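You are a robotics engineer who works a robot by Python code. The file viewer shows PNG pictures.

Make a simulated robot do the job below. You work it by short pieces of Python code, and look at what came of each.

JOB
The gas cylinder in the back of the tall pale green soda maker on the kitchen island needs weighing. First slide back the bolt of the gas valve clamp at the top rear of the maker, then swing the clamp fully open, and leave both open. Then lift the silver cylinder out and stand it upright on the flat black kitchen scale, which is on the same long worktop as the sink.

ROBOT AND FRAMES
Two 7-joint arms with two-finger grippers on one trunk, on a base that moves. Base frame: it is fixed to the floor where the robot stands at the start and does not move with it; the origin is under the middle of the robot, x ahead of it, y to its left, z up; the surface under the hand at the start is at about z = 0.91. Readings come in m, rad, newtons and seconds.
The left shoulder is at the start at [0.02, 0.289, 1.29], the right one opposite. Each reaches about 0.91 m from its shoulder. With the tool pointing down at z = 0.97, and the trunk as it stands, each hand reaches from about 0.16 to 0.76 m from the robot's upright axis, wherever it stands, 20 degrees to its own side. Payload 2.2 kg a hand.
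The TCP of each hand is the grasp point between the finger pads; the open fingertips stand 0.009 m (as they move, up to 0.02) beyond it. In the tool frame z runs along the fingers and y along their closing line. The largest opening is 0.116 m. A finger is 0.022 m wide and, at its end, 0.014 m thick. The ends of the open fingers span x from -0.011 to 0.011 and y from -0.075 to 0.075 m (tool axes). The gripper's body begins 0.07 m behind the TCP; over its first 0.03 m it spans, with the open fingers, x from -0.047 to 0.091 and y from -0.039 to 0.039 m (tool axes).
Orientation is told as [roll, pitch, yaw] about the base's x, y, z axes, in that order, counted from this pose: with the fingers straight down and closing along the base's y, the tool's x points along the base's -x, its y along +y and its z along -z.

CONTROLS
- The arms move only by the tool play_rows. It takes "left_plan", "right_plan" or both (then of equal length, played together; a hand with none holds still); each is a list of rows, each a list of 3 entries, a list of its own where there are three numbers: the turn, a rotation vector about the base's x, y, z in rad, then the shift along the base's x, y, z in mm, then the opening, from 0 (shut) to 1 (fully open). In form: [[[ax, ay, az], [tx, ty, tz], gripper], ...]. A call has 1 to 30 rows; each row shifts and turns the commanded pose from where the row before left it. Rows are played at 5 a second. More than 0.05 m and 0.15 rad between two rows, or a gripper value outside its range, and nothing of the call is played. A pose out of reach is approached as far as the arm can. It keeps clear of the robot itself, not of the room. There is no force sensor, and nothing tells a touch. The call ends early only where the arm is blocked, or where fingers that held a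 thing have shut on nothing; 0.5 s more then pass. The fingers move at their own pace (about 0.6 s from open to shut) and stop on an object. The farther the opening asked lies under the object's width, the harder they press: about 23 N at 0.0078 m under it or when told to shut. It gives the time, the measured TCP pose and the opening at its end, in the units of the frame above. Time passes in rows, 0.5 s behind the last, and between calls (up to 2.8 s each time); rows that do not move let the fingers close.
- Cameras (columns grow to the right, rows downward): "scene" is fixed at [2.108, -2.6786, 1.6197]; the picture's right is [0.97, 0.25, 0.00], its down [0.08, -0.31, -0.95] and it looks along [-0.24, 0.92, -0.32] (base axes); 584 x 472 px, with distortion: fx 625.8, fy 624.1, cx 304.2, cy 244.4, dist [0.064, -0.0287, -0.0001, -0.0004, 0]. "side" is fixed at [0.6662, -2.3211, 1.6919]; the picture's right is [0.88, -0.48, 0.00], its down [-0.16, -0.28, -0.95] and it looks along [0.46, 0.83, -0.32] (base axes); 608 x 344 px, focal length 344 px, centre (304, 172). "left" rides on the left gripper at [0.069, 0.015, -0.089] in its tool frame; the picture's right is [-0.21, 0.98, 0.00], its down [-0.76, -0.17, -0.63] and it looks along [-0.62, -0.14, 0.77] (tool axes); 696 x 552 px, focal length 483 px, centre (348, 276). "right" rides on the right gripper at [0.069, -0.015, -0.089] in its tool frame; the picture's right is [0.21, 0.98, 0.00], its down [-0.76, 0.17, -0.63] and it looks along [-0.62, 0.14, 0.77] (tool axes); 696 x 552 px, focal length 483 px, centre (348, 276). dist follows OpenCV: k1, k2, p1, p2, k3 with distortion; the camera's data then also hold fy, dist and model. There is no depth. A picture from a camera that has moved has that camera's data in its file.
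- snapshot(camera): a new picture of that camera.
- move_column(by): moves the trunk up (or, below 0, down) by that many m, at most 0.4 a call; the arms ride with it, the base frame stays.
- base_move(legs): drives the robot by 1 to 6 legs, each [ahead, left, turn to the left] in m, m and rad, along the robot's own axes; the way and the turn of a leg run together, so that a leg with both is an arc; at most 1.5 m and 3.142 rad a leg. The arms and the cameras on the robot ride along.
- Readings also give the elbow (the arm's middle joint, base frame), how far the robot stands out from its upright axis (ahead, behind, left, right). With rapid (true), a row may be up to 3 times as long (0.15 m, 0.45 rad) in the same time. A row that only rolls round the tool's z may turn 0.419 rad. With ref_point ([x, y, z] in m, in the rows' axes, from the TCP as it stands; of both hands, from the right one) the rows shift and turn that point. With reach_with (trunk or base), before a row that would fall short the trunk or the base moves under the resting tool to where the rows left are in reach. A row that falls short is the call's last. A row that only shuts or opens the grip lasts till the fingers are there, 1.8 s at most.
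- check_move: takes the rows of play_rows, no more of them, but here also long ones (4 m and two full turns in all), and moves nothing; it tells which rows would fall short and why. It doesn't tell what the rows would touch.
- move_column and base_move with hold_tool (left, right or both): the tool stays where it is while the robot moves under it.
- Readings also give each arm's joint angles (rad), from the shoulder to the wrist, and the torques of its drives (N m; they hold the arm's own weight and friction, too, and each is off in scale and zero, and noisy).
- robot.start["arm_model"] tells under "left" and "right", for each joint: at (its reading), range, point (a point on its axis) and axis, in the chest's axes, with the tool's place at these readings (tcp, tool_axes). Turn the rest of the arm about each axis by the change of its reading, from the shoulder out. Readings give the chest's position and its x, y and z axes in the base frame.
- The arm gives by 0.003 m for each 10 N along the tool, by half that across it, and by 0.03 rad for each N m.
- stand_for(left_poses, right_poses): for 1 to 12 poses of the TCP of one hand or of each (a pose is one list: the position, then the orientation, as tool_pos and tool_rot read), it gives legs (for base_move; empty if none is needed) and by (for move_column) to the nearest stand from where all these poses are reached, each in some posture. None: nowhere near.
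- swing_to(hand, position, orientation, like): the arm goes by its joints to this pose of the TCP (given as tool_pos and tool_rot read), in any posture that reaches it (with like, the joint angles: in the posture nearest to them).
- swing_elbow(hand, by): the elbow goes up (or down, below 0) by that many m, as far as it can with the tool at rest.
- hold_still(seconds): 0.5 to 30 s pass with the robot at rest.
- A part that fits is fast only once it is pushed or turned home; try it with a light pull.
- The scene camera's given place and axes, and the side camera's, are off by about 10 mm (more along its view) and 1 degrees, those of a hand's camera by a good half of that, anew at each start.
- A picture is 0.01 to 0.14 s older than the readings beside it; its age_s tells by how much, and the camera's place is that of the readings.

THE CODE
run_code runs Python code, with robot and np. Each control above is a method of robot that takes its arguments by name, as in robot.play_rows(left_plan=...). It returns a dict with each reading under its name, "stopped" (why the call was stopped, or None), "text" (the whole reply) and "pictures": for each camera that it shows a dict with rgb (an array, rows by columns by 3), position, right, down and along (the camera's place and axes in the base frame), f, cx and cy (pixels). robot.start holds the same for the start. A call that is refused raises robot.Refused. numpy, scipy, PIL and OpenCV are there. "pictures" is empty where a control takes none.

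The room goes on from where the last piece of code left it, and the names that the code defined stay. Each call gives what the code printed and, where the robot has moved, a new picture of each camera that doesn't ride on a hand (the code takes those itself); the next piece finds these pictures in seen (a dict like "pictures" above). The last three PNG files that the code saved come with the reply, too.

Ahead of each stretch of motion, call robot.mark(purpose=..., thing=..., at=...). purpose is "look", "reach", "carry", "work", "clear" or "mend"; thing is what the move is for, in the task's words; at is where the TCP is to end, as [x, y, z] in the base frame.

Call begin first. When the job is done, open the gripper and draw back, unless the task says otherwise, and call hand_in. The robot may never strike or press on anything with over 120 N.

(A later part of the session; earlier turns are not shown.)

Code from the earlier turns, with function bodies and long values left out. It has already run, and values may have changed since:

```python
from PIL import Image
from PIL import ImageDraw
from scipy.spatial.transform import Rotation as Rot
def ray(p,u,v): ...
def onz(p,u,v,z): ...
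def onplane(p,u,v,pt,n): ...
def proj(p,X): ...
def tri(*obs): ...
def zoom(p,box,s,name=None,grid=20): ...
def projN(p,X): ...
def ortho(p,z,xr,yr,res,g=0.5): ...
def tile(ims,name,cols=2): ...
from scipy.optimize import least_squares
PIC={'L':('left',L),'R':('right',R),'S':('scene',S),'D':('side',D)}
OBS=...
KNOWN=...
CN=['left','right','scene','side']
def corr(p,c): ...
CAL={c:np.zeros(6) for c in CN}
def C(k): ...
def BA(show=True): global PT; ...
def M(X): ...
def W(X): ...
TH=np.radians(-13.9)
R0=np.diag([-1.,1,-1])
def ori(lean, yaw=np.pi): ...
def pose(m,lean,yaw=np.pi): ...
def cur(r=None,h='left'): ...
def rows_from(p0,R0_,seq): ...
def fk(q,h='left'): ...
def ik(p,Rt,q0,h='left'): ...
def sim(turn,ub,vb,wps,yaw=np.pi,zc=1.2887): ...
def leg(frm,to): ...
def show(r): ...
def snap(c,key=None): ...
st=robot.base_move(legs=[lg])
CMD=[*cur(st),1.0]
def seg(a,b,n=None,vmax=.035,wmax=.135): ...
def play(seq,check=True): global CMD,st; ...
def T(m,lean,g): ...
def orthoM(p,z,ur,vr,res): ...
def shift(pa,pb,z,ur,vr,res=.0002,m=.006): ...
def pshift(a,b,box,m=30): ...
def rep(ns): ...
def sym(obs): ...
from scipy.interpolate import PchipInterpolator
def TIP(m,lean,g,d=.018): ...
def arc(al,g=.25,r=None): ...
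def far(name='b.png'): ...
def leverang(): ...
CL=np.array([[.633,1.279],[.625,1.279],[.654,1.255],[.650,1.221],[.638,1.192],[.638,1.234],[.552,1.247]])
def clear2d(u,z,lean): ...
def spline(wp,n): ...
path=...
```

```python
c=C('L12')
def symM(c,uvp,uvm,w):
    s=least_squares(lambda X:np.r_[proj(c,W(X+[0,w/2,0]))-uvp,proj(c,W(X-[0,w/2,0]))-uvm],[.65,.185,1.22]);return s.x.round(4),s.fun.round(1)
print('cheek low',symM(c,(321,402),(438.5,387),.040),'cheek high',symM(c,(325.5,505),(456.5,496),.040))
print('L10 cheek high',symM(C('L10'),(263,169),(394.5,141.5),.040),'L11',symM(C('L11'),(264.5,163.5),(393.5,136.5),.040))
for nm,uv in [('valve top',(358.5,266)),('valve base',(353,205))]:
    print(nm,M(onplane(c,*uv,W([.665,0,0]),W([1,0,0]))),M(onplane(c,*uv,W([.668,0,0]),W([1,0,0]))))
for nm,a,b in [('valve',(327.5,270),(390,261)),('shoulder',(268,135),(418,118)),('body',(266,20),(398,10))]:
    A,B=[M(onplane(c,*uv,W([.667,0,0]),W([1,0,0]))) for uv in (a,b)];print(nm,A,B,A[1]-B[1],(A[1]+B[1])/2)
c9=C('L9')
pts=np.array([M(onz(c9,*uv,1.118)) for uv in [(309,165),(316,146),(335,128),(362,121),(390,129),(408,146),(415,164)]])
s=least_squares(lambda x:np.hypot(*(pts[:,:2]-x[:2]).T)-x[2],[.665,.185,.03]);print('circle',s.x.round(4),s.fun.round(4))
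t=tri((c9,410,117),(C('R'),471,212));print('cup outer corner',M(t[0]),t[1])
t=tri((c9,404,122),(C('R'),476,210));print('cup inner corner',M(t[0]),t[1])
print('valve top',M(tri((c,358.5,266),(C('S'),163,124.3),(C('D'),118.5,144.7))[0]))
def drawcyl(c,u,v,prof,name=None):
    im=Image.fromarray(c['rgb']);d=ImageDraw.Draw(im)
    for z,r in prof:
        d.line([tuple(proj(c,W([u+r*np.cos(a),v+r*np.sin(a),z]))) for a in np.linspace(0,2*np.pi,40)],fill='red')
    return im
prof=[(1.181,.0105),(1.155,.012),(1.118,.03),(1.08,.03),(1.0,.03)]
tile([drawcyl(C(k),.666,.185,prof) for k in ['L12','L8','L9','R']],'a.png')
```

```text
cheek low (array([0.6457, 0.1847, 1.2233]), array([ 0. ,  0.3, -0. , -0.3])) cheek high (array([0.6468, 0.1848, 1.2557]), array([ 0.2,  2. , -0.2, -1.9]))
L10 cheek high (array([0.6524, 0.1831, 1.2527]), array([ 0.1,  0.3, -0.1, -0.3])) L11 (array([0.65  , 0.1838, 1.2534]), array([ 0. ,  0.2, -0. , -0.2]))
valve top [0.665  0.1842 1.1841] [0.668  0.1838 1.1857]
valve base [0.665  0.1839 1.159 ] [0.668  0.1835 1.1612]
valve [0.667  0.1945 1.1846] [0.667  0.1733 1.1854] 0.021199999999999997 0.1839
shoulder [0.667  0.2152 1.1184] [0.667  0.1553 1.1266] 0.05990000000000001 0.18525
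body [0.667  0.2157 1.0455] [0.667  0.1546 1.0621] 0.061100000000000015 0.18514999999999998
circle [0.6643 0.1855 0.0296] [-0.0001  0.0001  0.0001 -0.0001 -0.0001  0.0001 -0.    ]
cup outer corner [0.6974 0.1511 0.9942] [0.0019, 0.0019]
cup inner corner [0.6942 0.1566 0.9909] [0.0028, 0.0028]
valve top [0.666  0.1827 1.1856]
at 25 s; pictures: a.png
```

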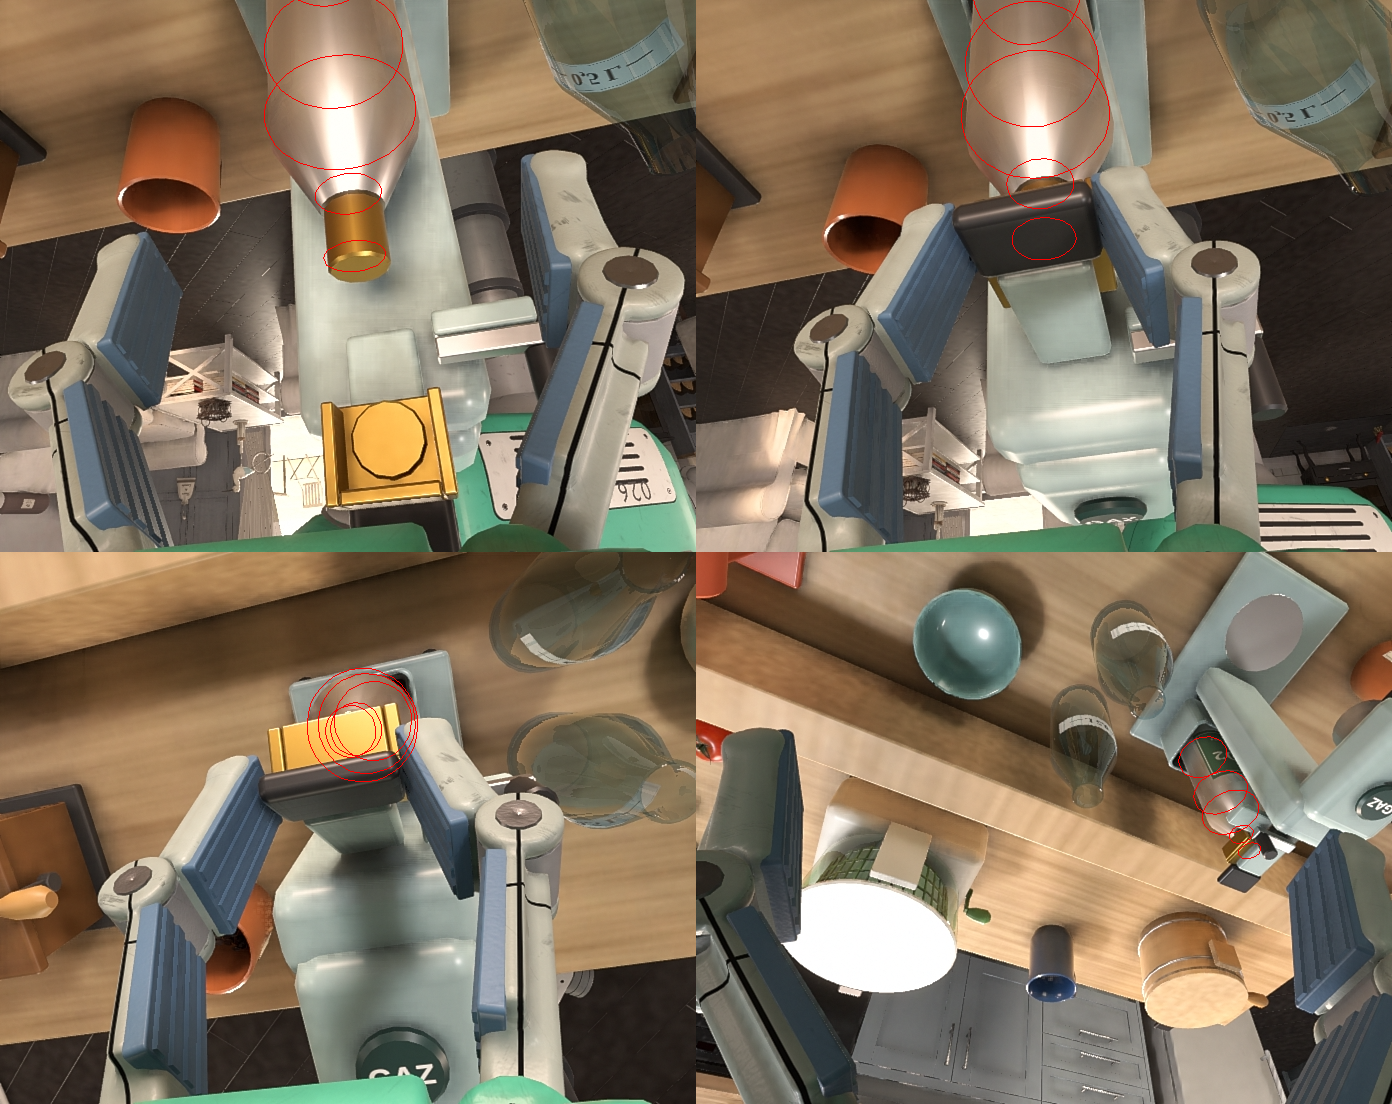

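```python
AX=np.array([.665,.1845,0])
def G(az,lean,z=1.118,off=.003,back=0,g=.78,ax=None):
    ax=AX if ax is None else np.array([ax[0],ax[1],0])
    a=np.radians(az);l=np.radians(-lean);o=off+back*np.sin(l)
    return (W(ax+[o*np.cos(a),o*np.sin(a),z+back*np.cos(l)]),Rot.from_euler('z',a)*ori(lean),g)
CP=[W(x) for x in [[.633,.202,1.279],[.625,.202,1.279],[.633,.168,1.279],[.651,.205,1.256],[.648,.205,1.2225],[.648,.165,1.2225],[.651,.165,1.256],[.638,.163,1.192],[.638,.122,1.202],[.638,.127,1.234]]]
def armpts(pose_,q0,r=None):
    r=r or st;A=np.array(r['chest axes']).T;A=Rot.from_matrix(A).as_matrix();t=np.array(r['chest position'])
    q,e=ik(A.T@(pose_[0]-t),A.T@pose_[1].as_matrix()@R0,np.array(q0));return q,e,fk(q)[2]@A.T+t
def dseg(x,a,b):
    s=np.clip((x-a)@(b-a)/((b-a)@(b-a)),0,1);return np.linalg.norm(x-a-s*(b-a))
for az,le in [(0,-24),(8,-25),(15,-27)]:
    g=G(az,le);q,e,pts=armpts(g,st['left_joint angles']);Tm=g[1].as_matrix()@R0
    loc=np.array([Tm.T@(x-g[0]) for x in CP])
    print(az,le,q.round(2),'elbow',M(pts[3]),'forearm',round(min(dseg(x,pts[3],pts[5]) for x in CP),3),'body x',loc[loc[:,2]<-.06,0].max().round(3))
    g=G(az,le,1.215,ax=(.68,.1845));q,e,pts=armpts(g,q);print('   lifted',q.round(2),round(e,3))
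tile([zoom(snap('scene'),(70,50,200,150),6,grid=10),zoom(snap('side'),(20,80,150,180),6,grid=10)],'a.png')
```

```text
0 -24 [ 1.95  0.86  0.93  1.19 -0.93 -1.67 -2.41] elbow [0.4898 0.3876 1.3675] forearm 0.076 body x -0.061
   lifted [ 2.06  0.79  0.96  1.03 -0.9  -1.87 -2.44] 0.0
8 -25 [ 1.95  0.88  0.93  1.18 -0.89 -1.65 -2.3 ] elbow [0.488  0.3947 1.3661] forearm 0.082 body x -0.06
   lifted [ 2.06  0.81  0.96  1.03 -0.85 -1.85 -2.32] 0.0
15 -27 [ 1.95  0.9   0.92  1.17 -0.83 -1.64 -2.21] elbow [0.487  0.3999 1.3636] forearm 0.089 body x -0.06
   lifted [ 2.06  0.83  0.95  1.02 -0.8  -1.84 -2.22] 0.0
at 25 s; pictures: a.png
```

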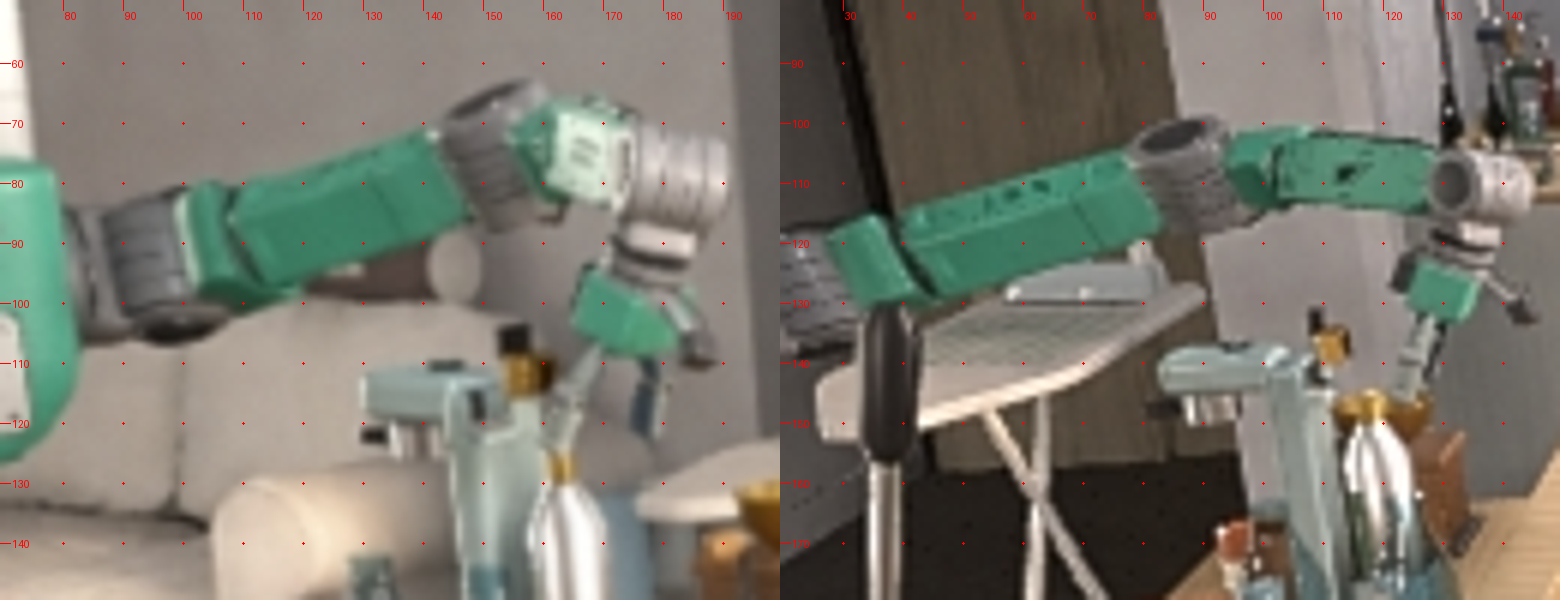

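```python
g=G(8,-25,z=1.1175,off=.004)
robot.mark(purpose='reach',thing='silver gas cylinder',at=list(map(float,g[0])))
play(seg(CMD,g,6))
Image.fromarray(snap('left','L13')['rgb']).save('l.png')
far()
```

```text
t 26.9 stopped None tcp [0.6678 0.1849 1.1193] lean -25.1 w 0.0895 
 q [1.96, 0.899, 0.944, 1.208, -0.897, -1.658, -2.286] 
 tau [22.45, -5.2, 7.93, -2.56, 0.32, -0.27, -0.01] 
 base [-0.0195  0.0529] -30.8 elbow [0.4843 0.4014 1.3681] out [0.645, 0.301, 0.639, 0.452] chest z 1.2894
 err mm [-1.1 -0.1  1.8] rot [ 0.001  0.006 -0.005]
at 27 s; pictures: scene, side, l.png, b.png
```

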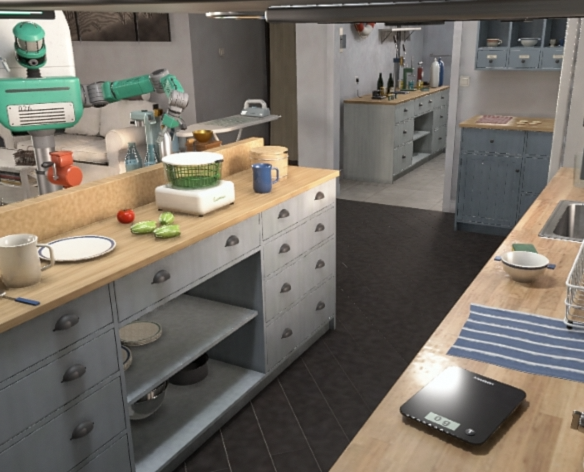

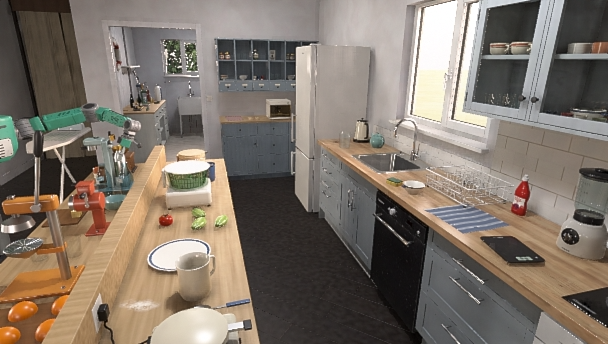

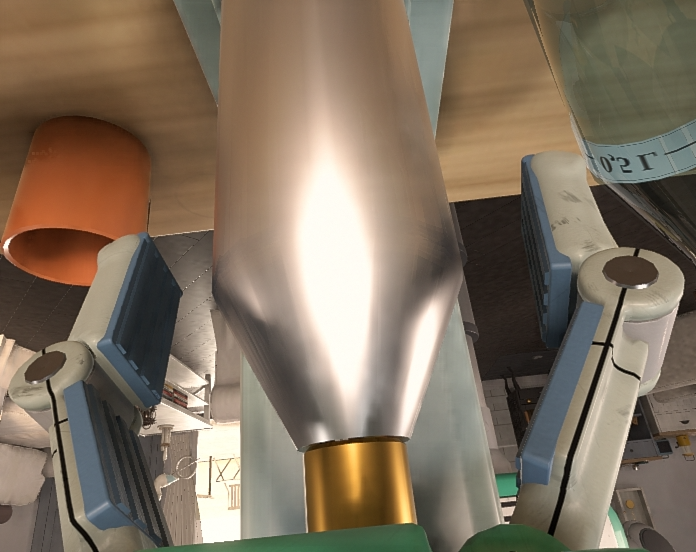

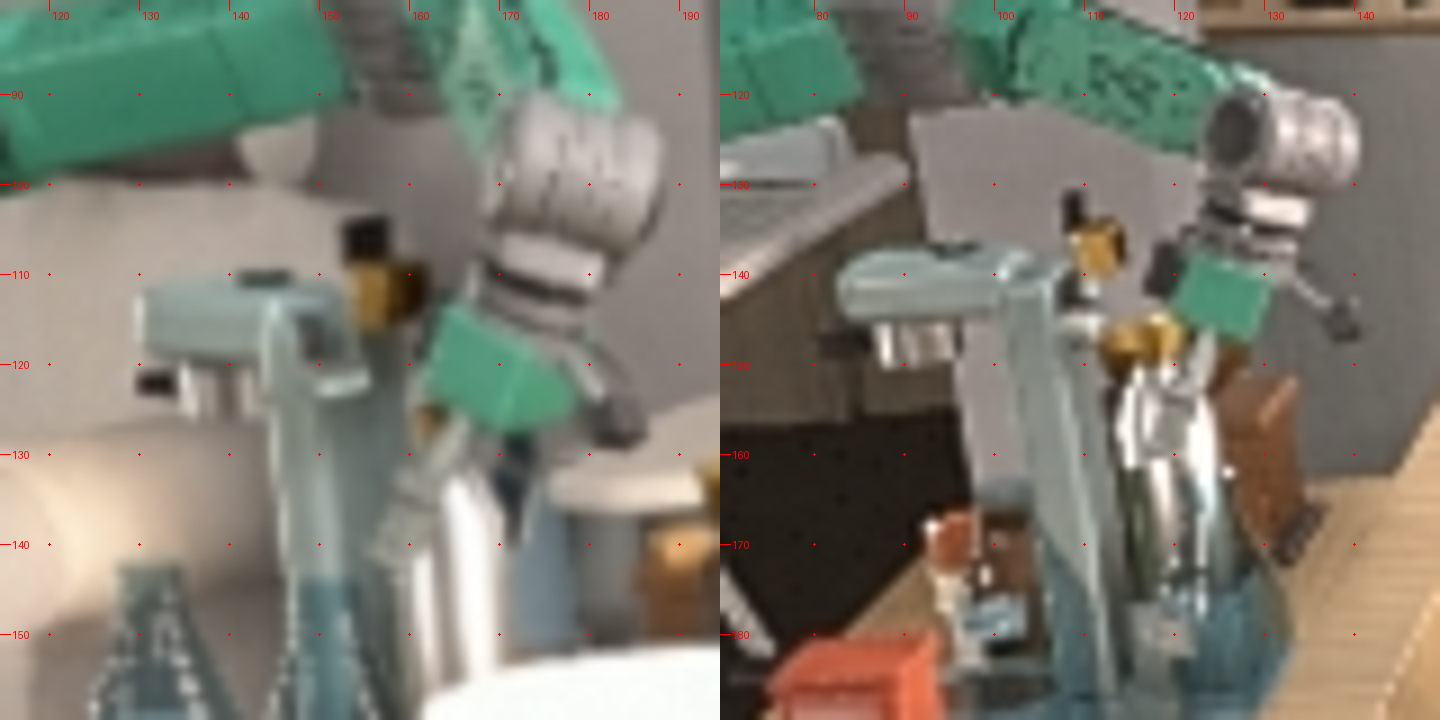

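```python
play([(CMD[0],CMD[1],0.0)]);GR=cur(st)
snap('left','L14')
top=G(8,-26,z=1.1175+.09,off=.004,g=0,ax=(.671,.1845))
robot.mark(purpose='carry',thing='silver gas cylinder',at=list(map(float,top[0])))
play([G(8,-25-k,z=1.1175+h,off=.004,g=0,ax=(.665+.005*k,.1845)) for h,k in [(.004,.1),(.013,.4),(.026,.7),(.040,.9),(.054,1),(.068,1),(.080,1.1),(.088,1.2)]])
snap('left','L15')
tile([Image.fromarray(PIC[k][1]['rgb']) for k in ['L14','L15']],'l.png')
s,d=snap('scene'),snap('side');tile([zoom(s,(115,80,205,170),8,grid=10),zoom(d,(70,110,160,200),8,grid=10)],'b.png')
```

```text
t 28.1 stopped None tcp [0.6684 0.1849 1.1196] lean -25.0 w 0.057 
 q [1.963, 0.901, 0.942, 1.21, -0.899, -1.656, -2.286] 
 tau [22.57, -4.89, 7.73, -2.72, 0.38, -0.51, 0.06] 
 base [-0.0196  0.0528] -30.8 elbow [0.4843 0.4014 1.3681] out [0.644, 0.301, 0.639, 0.452] chest z 1.2894
 err mm [-0.6 -0.2  2.1] rot [ 0.     0.004 -0.005]
t 30.1 stopped None tcp [0.674  0.1854 1.2055] lean -26.1 w 0.057 
 q [2.065, 0.86, 0.983, 1.107, -0.857, -1.841, -2.278] 
 tau [26.78, -7.41, 9.52, -4.07, 0.9, -0.95, -0.15] 
 base [-0.0196  0.0528] -30.8 elbow [0.4781 0.3895 1.395 ] out [0.652, 0.3, 0.63, 0.452] chest z 1.2889
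 err mm [-1.   0.4  0. ] rot [-0.005  0.001 -0.001]
at 30 s; pictures: scene, side, l.png, b.png
```

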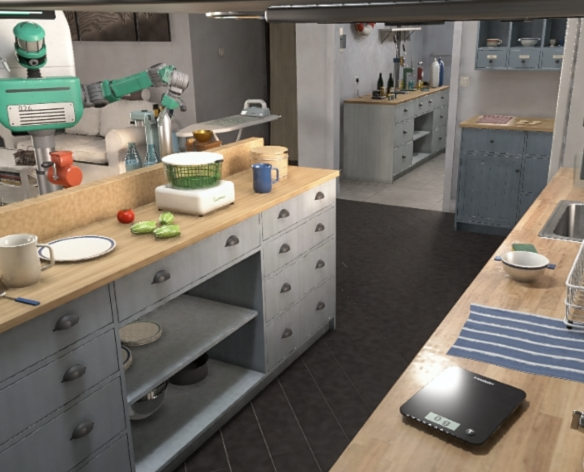

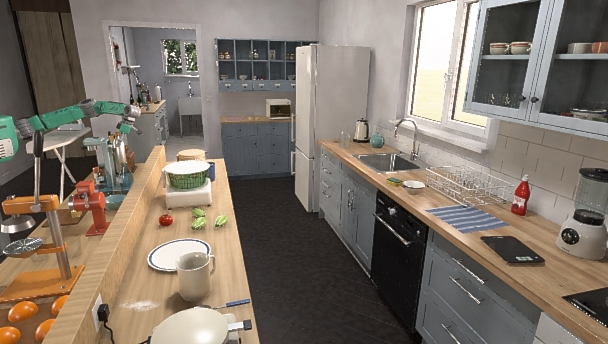

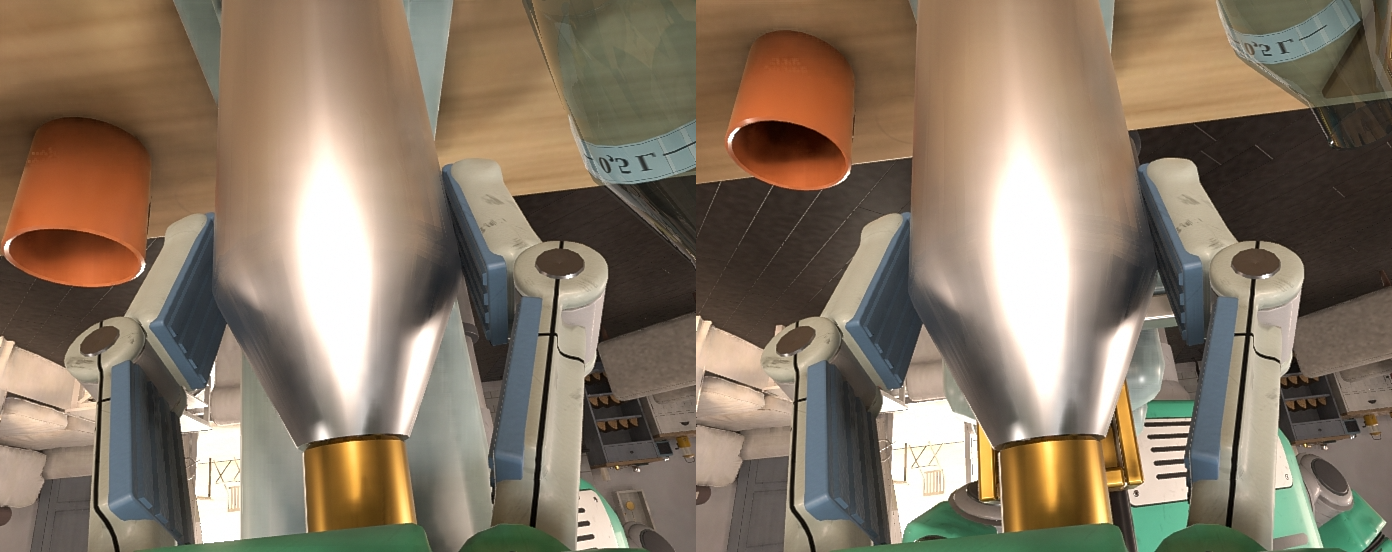

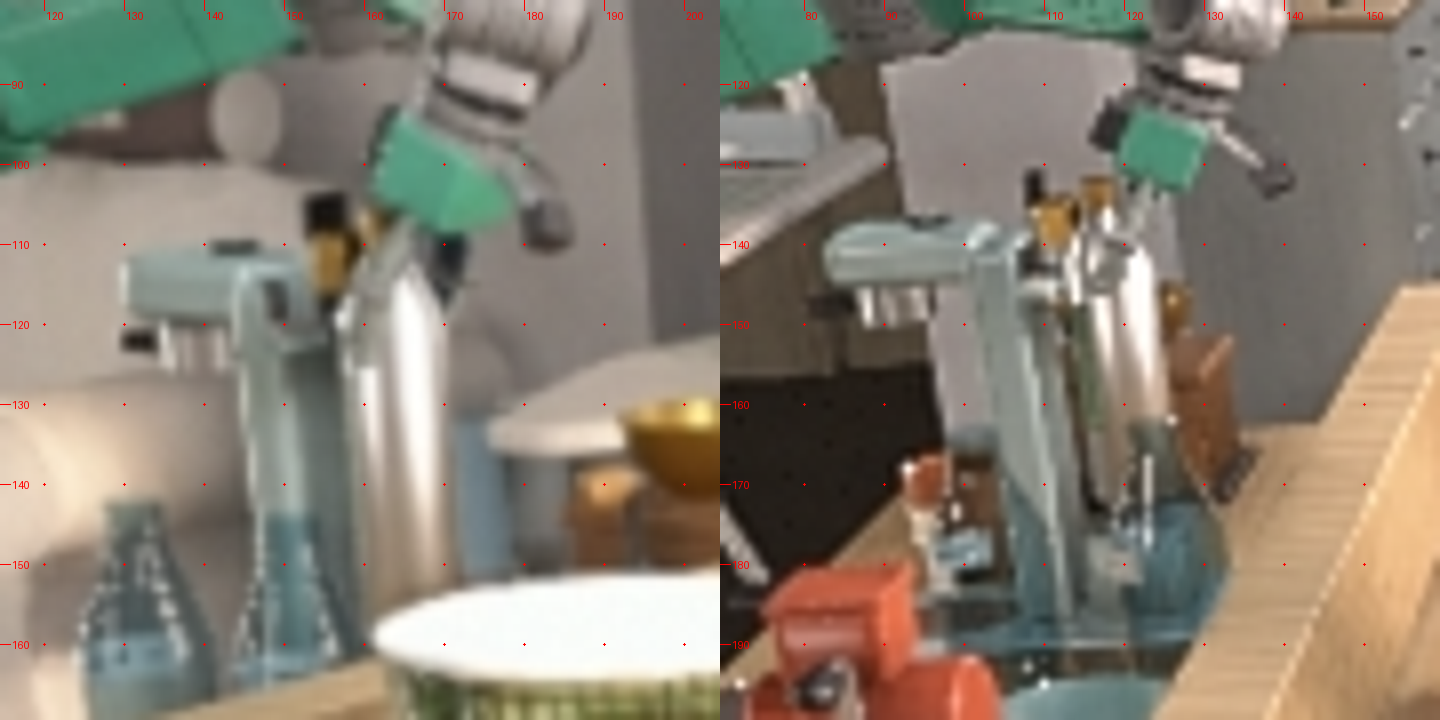

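```python
from scipy.sparse import lil_matrix
DEL={}
def C(k): return corr(corr(PIC[k][1],CAL[PIC[k][0]]),DEL.get(k,np.zeros(6)))
def BA2():
    global PT
    names=list(OBS);hk=sorted({k for n in names for k in OBS[n] if PIC[k][0] in CN[:2]});o=24+6*len(hk)
    x0=np.concatenate([np.concatenate([CAL[c] for c in CN]),np.zeros(6*len(hk))]+[tri(*[(C(k),*uv) for k,uv in OBS[n].items()])[0] for n in names])
    ks=hk+['S','D']
    def f(x):
        cal={c:x[6*i:6*i+6] for i,c in enumerate(CN)};dl={k:x[24+6*i:30+6*i] for i,k in enumerate(hk)}
        cams={k:corr(PIC[k][1],cal[PIC[k][0]]+dl.get(k,0)) for k in ks}
        r=[cal[c]/(np.array([.004]*3+[.007]*3) if c in CN[:2] else np.array([.008,.008,.015]+[.014]*3)) for c in CN]
        r+=[dl[k]/np.array([.0007]*3+[.002]*3) for k in hk]
        pt={}
        for i,n in enumerate(names):
            X=x[o+3*i:o+3+3*i];pt[n]=X
            for k,uv in OBS[n].items(): r.append((proj(cams[k],X)-uv)/(0.6 if k in 'SD' else 1.2))
        for X,k,uv in KNOWN: r.append((proj(cams[k],X)-uv)/0.7)
        r.append([(pt['isl'][2]-.91)/.004])
        return np.concatenate(r)
    s=least_squares(f,x0,loss='soft_l1',max_nfev=25)
    for i,c in enumerate(CN): CAL[c]=s.x[6*i:6*i+6];print(c,CAL[c].round(4))
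    for i,k in enumerate(hk): DEL[k]=s.x[24+6*i:30+6*i]
    PT={n:s.x[o+3*i:o+3+3*i] for i,n in enumerate(names)}
    print('known',[(proj(C(k),X)-uv).round(1) for X,k,uv in KNOWN])
OBS['greenA']={'L1':(423,372),'R1':(495,411),'S':(166.5,218),'D':(198,212)}
OBS['greenB']={'L1':(378,399),'R1':(438,423),'S':(143.5,227),'D':(198.5,223)}
OBS['greenC']={'L1':(409,419),'R1':(449,448),'S':(166.5,231),'D':(221,220.5)}
OBS['bigmug']={'L1':(222,521),'R1':(215,507),'S':(15.5,240),'D':(192.5,260.5)}
BA2();rep(['isl','tare','disp','logo','towel1','towel2','greenA','bigmug','base+','knob'])
Sc,Dc,Lc,Rc=[C(k) for k in 'SDLR']
print('island aisle edge',[M(onz(Dc,*uv,.91))[:2] for uv in [(223,158),(240,250),(259,343)]],M(onz(Sc,0,321,.91))[:2])
print('counter edge',[M(onz(Sc,*uv,.91))[:2] for uv in [(330,470),(460,295),(560,168)]],[M(onz(Dc,*uv,.91))[:2] for uv in [(319,141),(420,212),(590,338)]])
print('fridge foot',[M(onz(Dc,*uv,0))[:2] for uv in [(307,212),(295,193)]],'L',M(onz(Lc,550,381,0))[:2],M(onz(Lc,530,405,.91))[:2])
print('dishw handle',M(onplane(Dc,408,245,W([2.24,0,0]),W([1,0,0]))),'plinth',M(onz(Dc,370,277,0)),M(onz(Dc,413,333,0.05)))
for u in [2.52,2.56,2.6]: print('wall cab',[M(onplane(Dc,*uv,W([u,0,0]),W([1,0,0]))) for uv in [(463,110),(607,139)]])
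print('hood',[M(onz(Sc,*uv,z)) for z in [1.63,1.66] for uv in [(207,14),(580,18)]])
print('grinder bowl',M(tri((Lc,557,170),(Sc,202.5,131.5))[0]),'crank',M(tri((Lc,456,160),(C('L9'),25,351))[0]),'mug',M(tri((Lc,368,60),(C('L12'),169,204))[0]))
print('scale',[M(onz(Sc,*uv,PT['disp'][2])) for uv in [(396,411),(479,447),(529,391),(452,363)]])
```

```text
left [ 0.0044  0.0005 -0.0026 -0.0011 -0.0033  0.0029]
right [-0.0069 -0.0029  0.0016  0.0044 -0.0066  0.004 ]
scene [-0.0019  0.003  -0.0043 -0.0152 -0.0122  0.0117]
side [ 0.0009 -0.0041  0.0137  0.0181  0.0117 -0.0117]
known [array([ 0.5, -0.4]), array([0.5, 0.1]), array([-0.1, -0.1]), array([-0.1,  0.2]), array([-0.3,  0.2])]
isl [1.302  0.766  0.9099] {'L': 0.7, 'R': 0.5, 'S': 0.2, 'D': 0.0}
tare [ 2.4801 -1.1324  0.9298] {'S': 0.0, 'D': 0.1}
disp [ 2.4272 -1.1231  0.928 ] {'S': 0.1, 'D': 0.3}
logo [ 2.4594 -0.951   0.9291] {'S': 0.1, 'D': 0.1}
towel1 [ 2.3314 -0.5642  0.9147] {'S': 0.2, 'D': 0.8}
towel2 [ 2.3521 -0.8482  0.9111] {'S': 0.0, 'D': 0.0}
greenA [ 1.1235 -0.3639  0.935 ] {'L1': 0.3, 'R1': 0.6, 'S': 0.3, 'D': 0.6}
bigmug [ 1.1225 -0.9961  1.0392] {'L1': 0.8, 'R1': 0.4, 'S': 0.3, 'D': 0.2}
base+ [0.4532 0.2616 0.922 ] {'L': 0.5, 'R': 0.6}
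knob [0.6337 0.1573 1.2344] {'L': 0.5, 'R': 0.9, 'S': 0.1, 'D': 0.1, 'L2': 0.3, 'L3': 0.0}
island aisle edge [array([1.302 , 0.7647]), array([ 1.3008, -0.7468]), array([ 1.3054, -1.2794])] [ 1.2956 -1.1993]
counter edge [array([ 2.2973, -1.3196]), array([ 2.2909, -0.513 ]), array([2.2947, 1.2604])] [array([2.2872, 1.2138]), array([ 2.2947, -0.5826]), array([ 2.2712, -1.5097])]
fridge foot [array([2.25  , 1.4761]), array([2.26  , 2.1015])] L [2.2842 1.4192] [1.2414 0.776 ]
dishw handle [ 2.24   -0.5888  0.7162] plinth [2.4055 0.1181 0.    ] [ 2.3726 -0.5633  0.05  ]
wall cab [array([ 2.52  , -0.5254,  1.4547]), array([ 2.52  , -1.242 ,  1.4521])]
wall cab [array([ 2.56  , -0.478 ,  1.4475]), array([ 2.56  , -1.2164,  1.4448])]
wall cab [array([ 2.6   , -0.4306,  1.4403]), array([ 2.6   , -1.1909,  1.4375])]
hood [array([ 2.2314, -1.4926,  1.63  ]), array([  4.9977, -21.7223,   1.63  ]), array([1.0594, 0.0558, 1.66  ]), array([ 10.8878, -71.8207,   1.66  ])]
grinder bowl [0.578  0.5815 1.0859] crank [0.5821 0.4752 1.0557] mug [0.491  0.3709 0.9967]
scale [array([ 2.343 , -1.1342,  0.928 ]), array([ 2.5053, -1.1664,  0.928 ]), array([ 2.5475, -0.9475,  0.928 ]), array([ 2.3847, -0.9124,  0.928 ])]
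at 30 s; pictures: none, as the robot has not moved
```

```python
wp=np.array([[.671,.1845,1.2055,8,-26.2],[.686,.188,1.235,14,-26],[.703,.20,1.28,42,-25],[.705,.205,1.325,88,-25],[.70,.205,1.35,140,-25]])
tt=np.array([0,2.2,6,12.2,19.2]);n=20;w=np.ones(n);w[0]=w[-1]=.5
pth=PchipInterpolator(tt,wp)(np.cumsum(w)/w.sum()*tt[-1])
seq=[G(a,l,z=z,off=.004,g=0,ax=(u,v)) for u,v,z,a,l in pth]
rows=rows_from(CMD[0],CMD[1],seq);print(max(np.linalg.norm(r[0]) for r in rows),robot.check_move(left_plan=rows)['text'])
q=st['left_joint angles']
for s_,w_ in zip(seq,pth):
    q,e,pts=armpts(s_,q);Tm=s_[1].as_matrix()@R0
    fing=min(dseg(x,s_[0]+Tm@[0,sy*.04,.01],s_[0]+Tm@[0,sy*.045,-.05]) for x in CP for sy in(1,-1))
    print(w_.round(3),q.round(2),round(e,3),'finger',round(fing,3))
b=st['robot x, y, heading'];Bz=Rot.from_euler('z',b[2])
def inrobot(X): return Bz.inv().apply(X-[b[0],b[1],0])
print('robot frame elbow',inrobot(pts[3]),'wrist',inrobot(pts[5]),'tcp',inrobot(seq[-1][0]))
for ub,vb,hd in [(1.78,-.62,-78)]:
    B=Rot.from_euler('z',np.radians(hd)+TH);t=W([ub,vb,0])
    print('arrive elbow',M(B.apply(inrobot(pts[3]))+t),'wrist',M(B.apply(inrobot(pts[5]))+t),'tcp',M(B.apply(inrobot(seq[-1][0]))+t))
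    fake={'chest axes':B.as_matrix().T,'chest position':t+B.apply([.005,0,1.289])};q2=q
    for z,bk in [(1.25,0),(1.127,0),(1.127,.11)]:
        q2,e,p2=armpts(G(140+hd+30.8,-25,z=z,back=bk,ax=(2.448,-1.025)),q2,fake);print(q2.round(2),round(e,3),M(p2[3]),M(p2[5]))
```

```text
0.14851093459790027 every row is in reach
[  0.675   0.185   1.213   8.77  -26.176] [ 2.05  0.83  0.98  1.05 -0.85 -1.86 -2.28] 0.0 finger 0.034
[  0.682   0.187   1.226  11.528 -26.084] [ 2.06  0.82  0.98  1.   -0.84 -1.88 -2.26] 0.0 finger 0.033
[  0.688   0.189   1.239  15.438 -25.944] [ 2.08  0.82  0.98  0.96 -0.83 -1.89 -2.22] 0.0 finger 0.037
[  0.694   0.192   1.252  21.853 -25.643] [ 2.1   0.82  0.98  0.94 -0.81 -1.88 -2.13] 0.0 finger 0.039
[  0.699   0.196   1.265  30.068 -25.282] [ 2.13  0.84  0.97  0.94 -0.79 -1.86 -2.  ] 0.0 finger 0.038
[  0.702   0.199   1.276  38.573 -25.032] [ 2.17  0.87  0.96  0.96 -0.78 -1.82 -1.86] 0.0 finger 0.038
[  0.703   0.201   1.285  46.204 -25.   ] [ 2.2   0.9   0.95  0.99 -0.77 -1.78 -1.72] 0.0 finger 0.039
[  0.704   0.202   1.294  53.689 -25.   ] [ 2.24  0.92  0.94  1.04 -0.77 -1.73 -1.58] 0.0 finger 0.041
[  0.704   0.203   1.302  61.185 -25.   ] [ 2.29  0.95  0.93  1.08 -0.77 -1.69 -1.45] 0.0 finger 0.044
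[  0.705   0.204   1.309  68.688 -25.   ] [ 2.33  0.98  0.91  1.13 -0.79 -1.64 -1.3 ] 0.0 finger 0.044
[  0.705   0.205   1.316  76.195 -25.   ] [ 2.38  1.    0.89  1.18 -0.81 -1.59 -1.16] 0.0 finger 0.045
[  0.705   0.205   1.322  83.701 -25.   ] [ 2.42  1.02  0.87  1.23 -0.84 -1.54 -1.01] 0.0 finger 0.047
[  0.705   0.205   1.327  91.204 -25.   ] [ 2.47  1.04  0.85  1.28 -0.87 -1.49 -0.86] 0.0 finger 0.05
[  0.705   0.205   1.332  98.707 -25.   ] [ 2.51  1.05  0.83  1.33 -0.91 -1.45 -0.71] 0.0 finger 0.054
[  0.704   0.205   1.336 106.212 -25.   ] [ 2.56  1.06  0.8   1.38 -0.95 -1.41 -0.55] 0.0 finger 0.059
[  0.704   0.205   1.34  113.718 -25.   ] [ 2.6   1.06  0.78  1.43 -1.   -1.38 -0.4 ] 0.0 finger 0.064
[  0.703   0.205   1.344 121.225 -25.   ] [ 2.64  1.06  0.75  1.47 -1.04 -1.36 -0.24] 0.0 finger 0.068
[  0.702   0.205   1.347 128.734 -25.   ] [ 2.67  1.05  0.72  1.51 -1.09 -1.34 -0.07] 0.0 finger 0.071
[  0.701   0.205   1.349 136.244 -25.   ] [ 2.7   1.04  0.69  1.54 -1.13 -1.32  0.09] 0.0 finger 0.073
[  0.7     0.205   1.35  140.    -25.   ] [ 2.72  1.03  0.68  1.56 -1.15 -1.32  0.17] 0.0 finger 0.075
robot frame elbow [0.12942875 0.59260696 1.46394952] wrist [0.44910395 0.51417228 1.53811931] tcp [0.53580382 0.50023201 1.35      ]
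arrive elbow [ 2.3866 -0.6234  1.4639] wrist [ 2.3763 -0.9524  1.5381] tcp [ 2.3807 -1.0401  1.35  ]
[ 2.65  1.21  0.59  1.58 -1.27 -1.2   0.05] 0.0 [ 2.4122 -0.5999  1.4062] [ 2.4435 -0.9343  1.4381]
[ 2.48  1.27  0.51  1.66 -1.39 -0.95  0.09] 0.0 [ 2.4223 -0.602   1.3696] [ 2.4435 -0.9343  1.3151]
[ 2.75  1.41  0.6   1.73 -1.43 -1.31  0.1 ] 0.0 [ 2.4261 -0.5571  1.3499] [ 2.4413 -0.8879  1.4148]
at 30 s; pictures: scene, side
```

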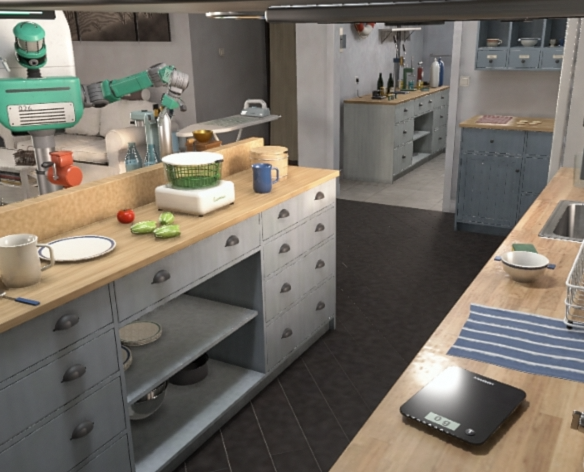

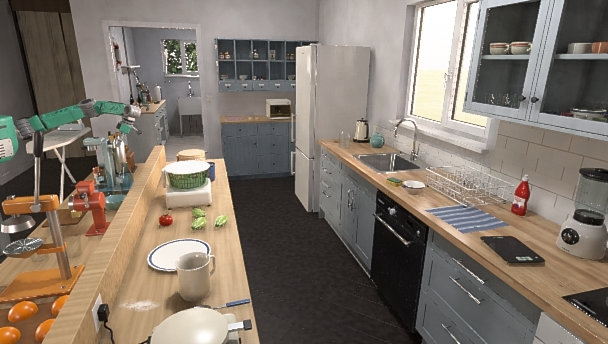

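```python
robot.mark(purpose='carry',thing='silver gas cylinder',at=list(map(float,seq[-1][0])))
play(seq)
Image.fromarray(snap('left','L16')['rgb']).save('l.png')
print('slip',pshift('L14','L16',(295,425,420,465)))
s,d=snap('scene','S16'),snap('side','D16');tile([zoom(s,(115,70,205,160),8,grid=10),zoom(d,(70,90,160,180),8,grid=10)],'b.png')
ST16=st
```

```text
t 34.5 stopped None tcp [0.6957 0.2087 1.3514] lean 19.7 w 0.057 
 q [2.724, 1.042, 0.695, 1.567, -1.161, -1.335, 0.169] 
 tau [19.16, -15.51, 11.87, -5.53, -0.23, 1.05, 0.03] 
 base [-0.0195  0.0529] -30.8 elbow [0.3872 0.4935 1.4641] out [0.559, 0.301, 0.674, 0.451] chest z 1.2879
 err mm [-1.2  1.2  1.4] rot [ 0.    -0.001 -0.004]
slip (np.int64(-20), np.int64(2), 0.51)
at 34 s; pictures: scene, side, l.png, b.png
```

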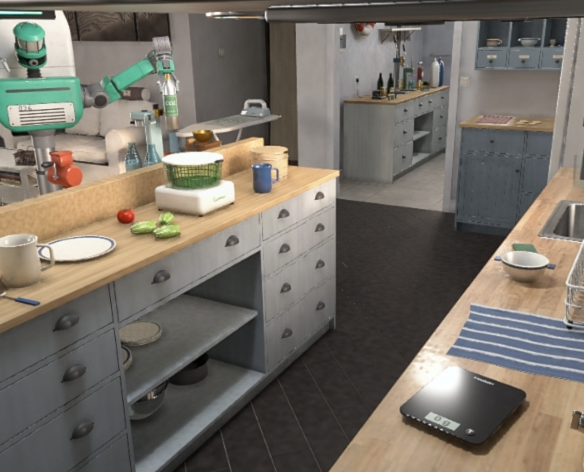

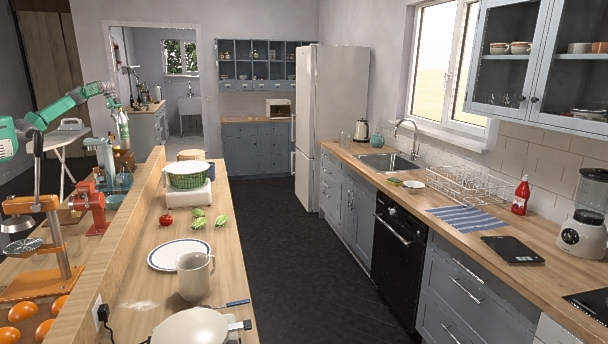

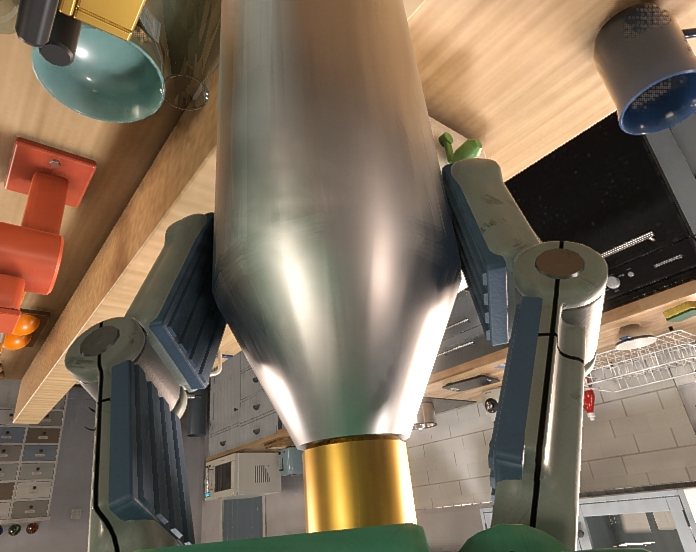

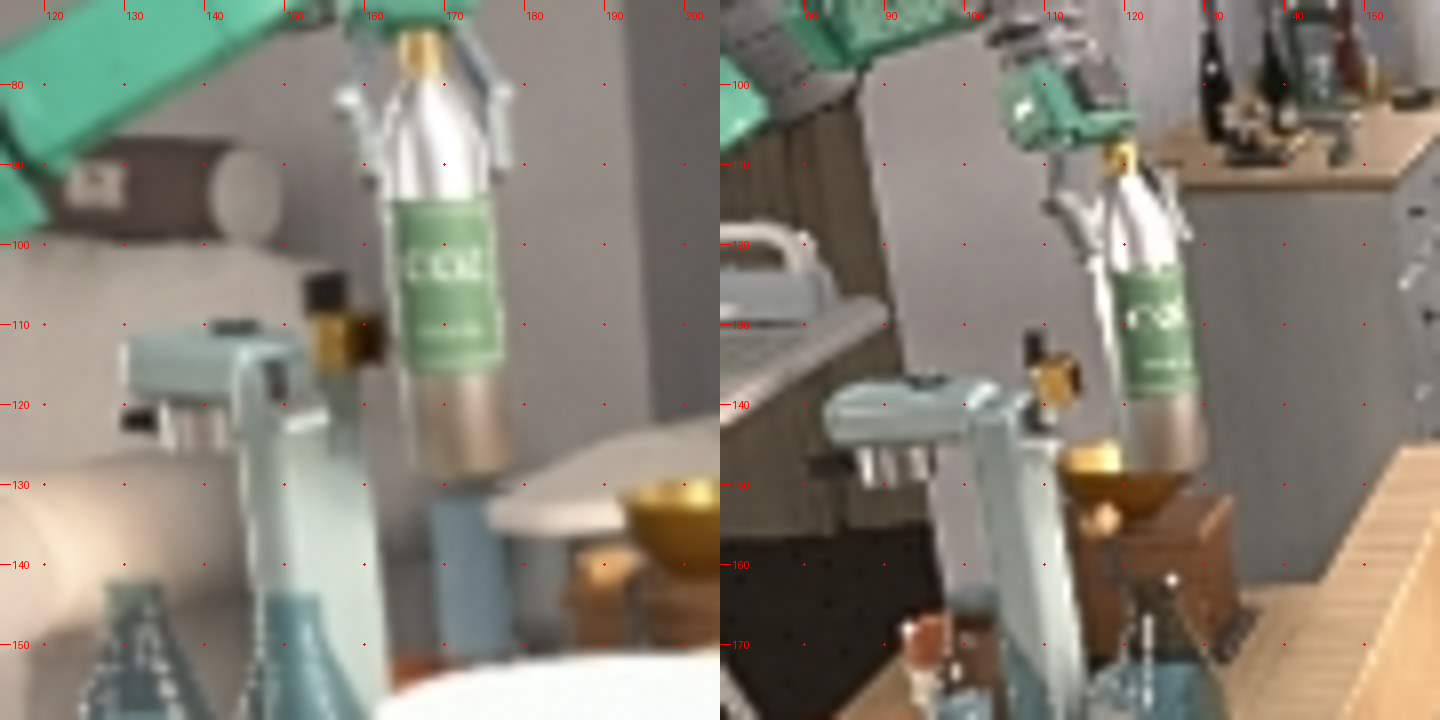

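```python
def BP(u,v,h): return [*W([u,v,0])[:2],np.radians(h)+TH]
def drive(wps):
    global st,CMD
    ps=[st['robot x, y, heading']]+[BP(*w) for w in wps]
    lg=[leg(a,b) for a,b in zip(ps,ps[1:])];print(np.round(lg,3))
    st=robot.base_move(legs=lg);show(st);CMD=[*cur(st),CMD[2]]
PLACE=list(map(float,W([2.448,-1.022,1.125])))
robot.mark(purpose='carry',thing='silver gas cylinder',at=PLACE)
drive([(-.065,.95,-30.8),(.32,1.35,-36)])
tile([Image.fromarray(snap('left','L17')['rgb']),Image.fromarray(snap('right','R17')['rgb'])],'l.png')
```

```text
[[-0.499  0.747  0.001]
 [ 0.101  0.546 -0.091]]
t 42.5 stopped None tcp [1.0541 1.4227 1.3498] lean 18.0 w 0.057 
 q [2.726, 1.045, 0.693, 1.569, -1.162, -1.332, 0.176] 
 tau [19.67, -15.4, 12.04, -5.25, -0.24, 1.21, -0.02] 
 base [0.3217 1.3418] -36.9 elbow [0.777  1.7431 1.4618] out [0.559, 0.3, 0.676, 0.449] chest z 1.2889
at 43 s; pictures: scene, side, l.png
```

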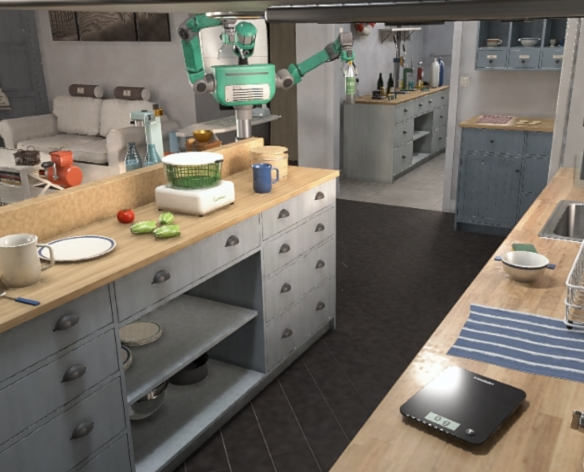

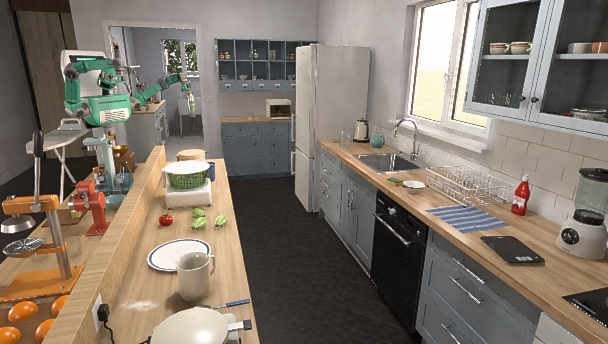

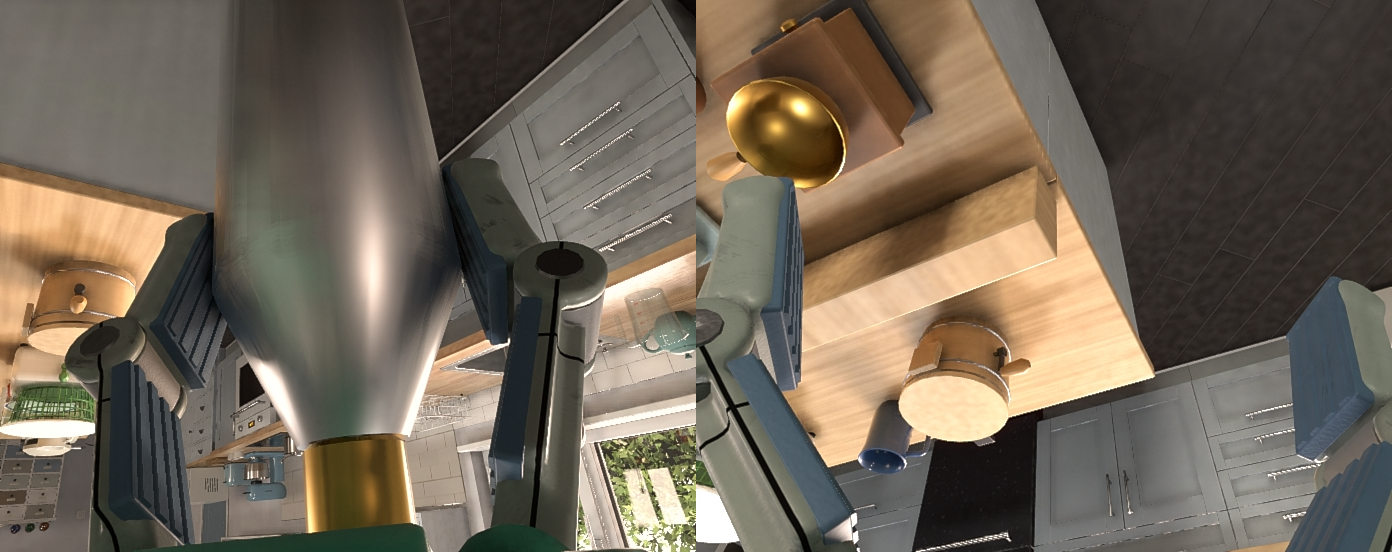

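```python
robot.mark(purpose='carry',thing='silver gas cylinder',at=PLACE)
drive([(1.44,1.31,-74),(1.78,.92,-80)])
tile([Image.fromarray(snap('left','L18')['rgb']),Image.fromarray(snap('right','R18')['rgb'])],'l.png')
```

```text
[[ 0.672  0.919 -0.647]
 [ 0.457  0.244 -0.105]]
t 51.6 stopped None tcp [2.3635 0.457  1.3496] lean -0.2 w 0.057 
 q [2.726, 1.045, 0.691, 1.569, -1.162, -1.332, 0.176] 
 tau [20.42, -14.42, 12.12, -5.4, -0.24, 1.17, 0.01] 
 base [1.7802 0.9064] -80.9 elbow [2.3876 0.8762 1.4626] out [0.559, 0.312, 0.675, 0.45] chest z 1.2874
at 52 s; pictures: scene, side, l.png
```

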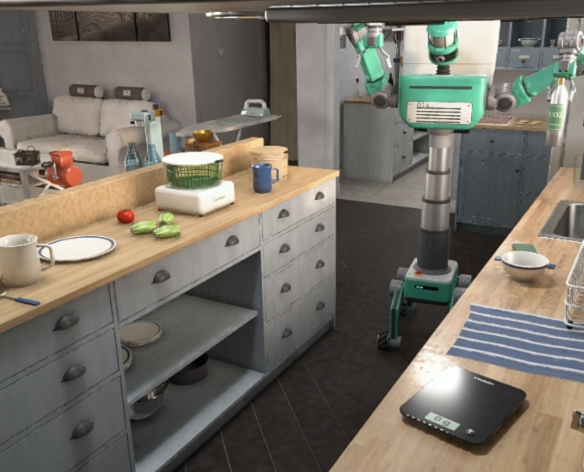

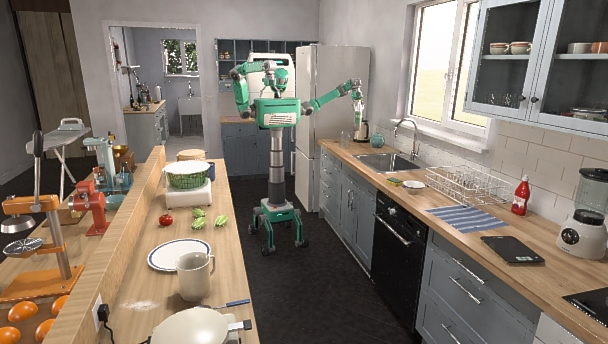

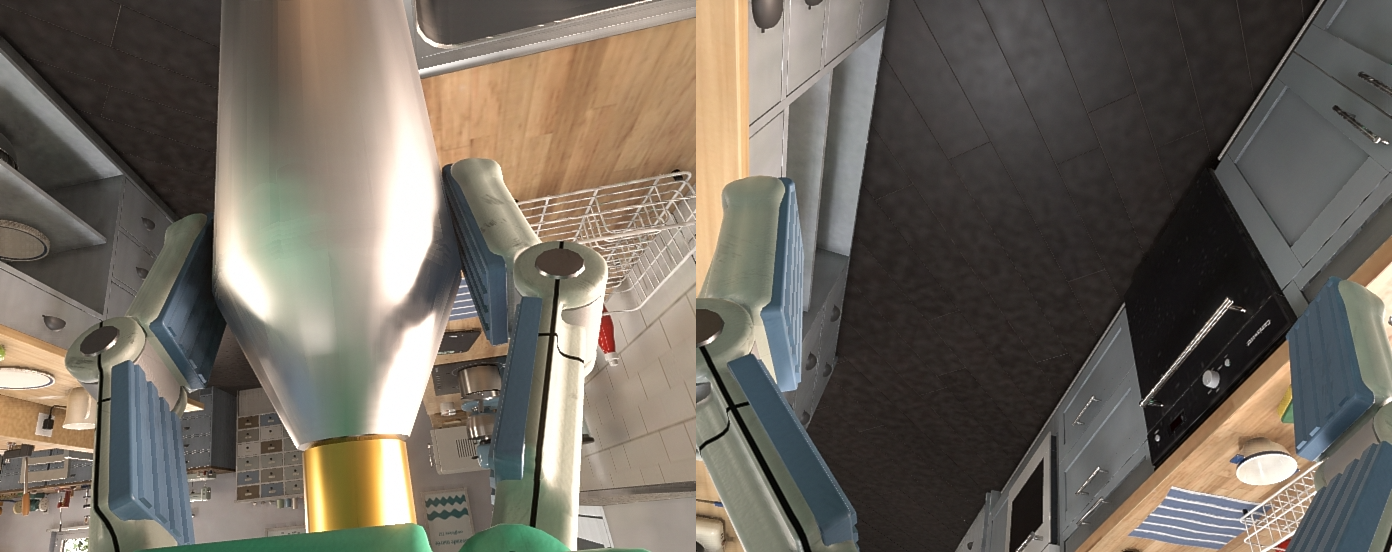

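```python
snap('scene','S18');snap('side','D18');ST18=st
t=tri((C('L18'),580,490),(C('D'),463,110));print('wall cabinet corner',M(t[0]),t[1])
Tg=GR[1].as_matrix()
def cylpt(z,r=None):
    p,Rr=cur(r or st);return p+Rr.apply(Tg.T@(W([.665,.1845,z])-GR[0]))
for z in [1.184,1.159,.922]: print(z,M(cylpt(z)),proj(C('S'),cylpt(z)).round(1),proj(C('D'),cylpt(z)).round(1))
tile([zoom(C('S18'),(514,30,584,160),7,grid=10),zoom(C('D18'),(325,60,395,160),7,grid=10),zoom(C('L18'),(536,400,696,552),3)],'a.png',3)
```

```text
wall cabinet corner [ 2.6023 -0.4256  1.4227] [0.0169, 0.0169]
1.184 [2.3636 0.4535 1.414 ] [564.   77.6] [359.6  98.8]
1.159 [2.3636 0.4536 1.389 ] [563.1  84.7] [359.4 102.1]
0.922 [2.3629 0.4538 1.152 ] [554.8 148.8] [357.4 131.7]
at 52 s; pictures: a.png
```

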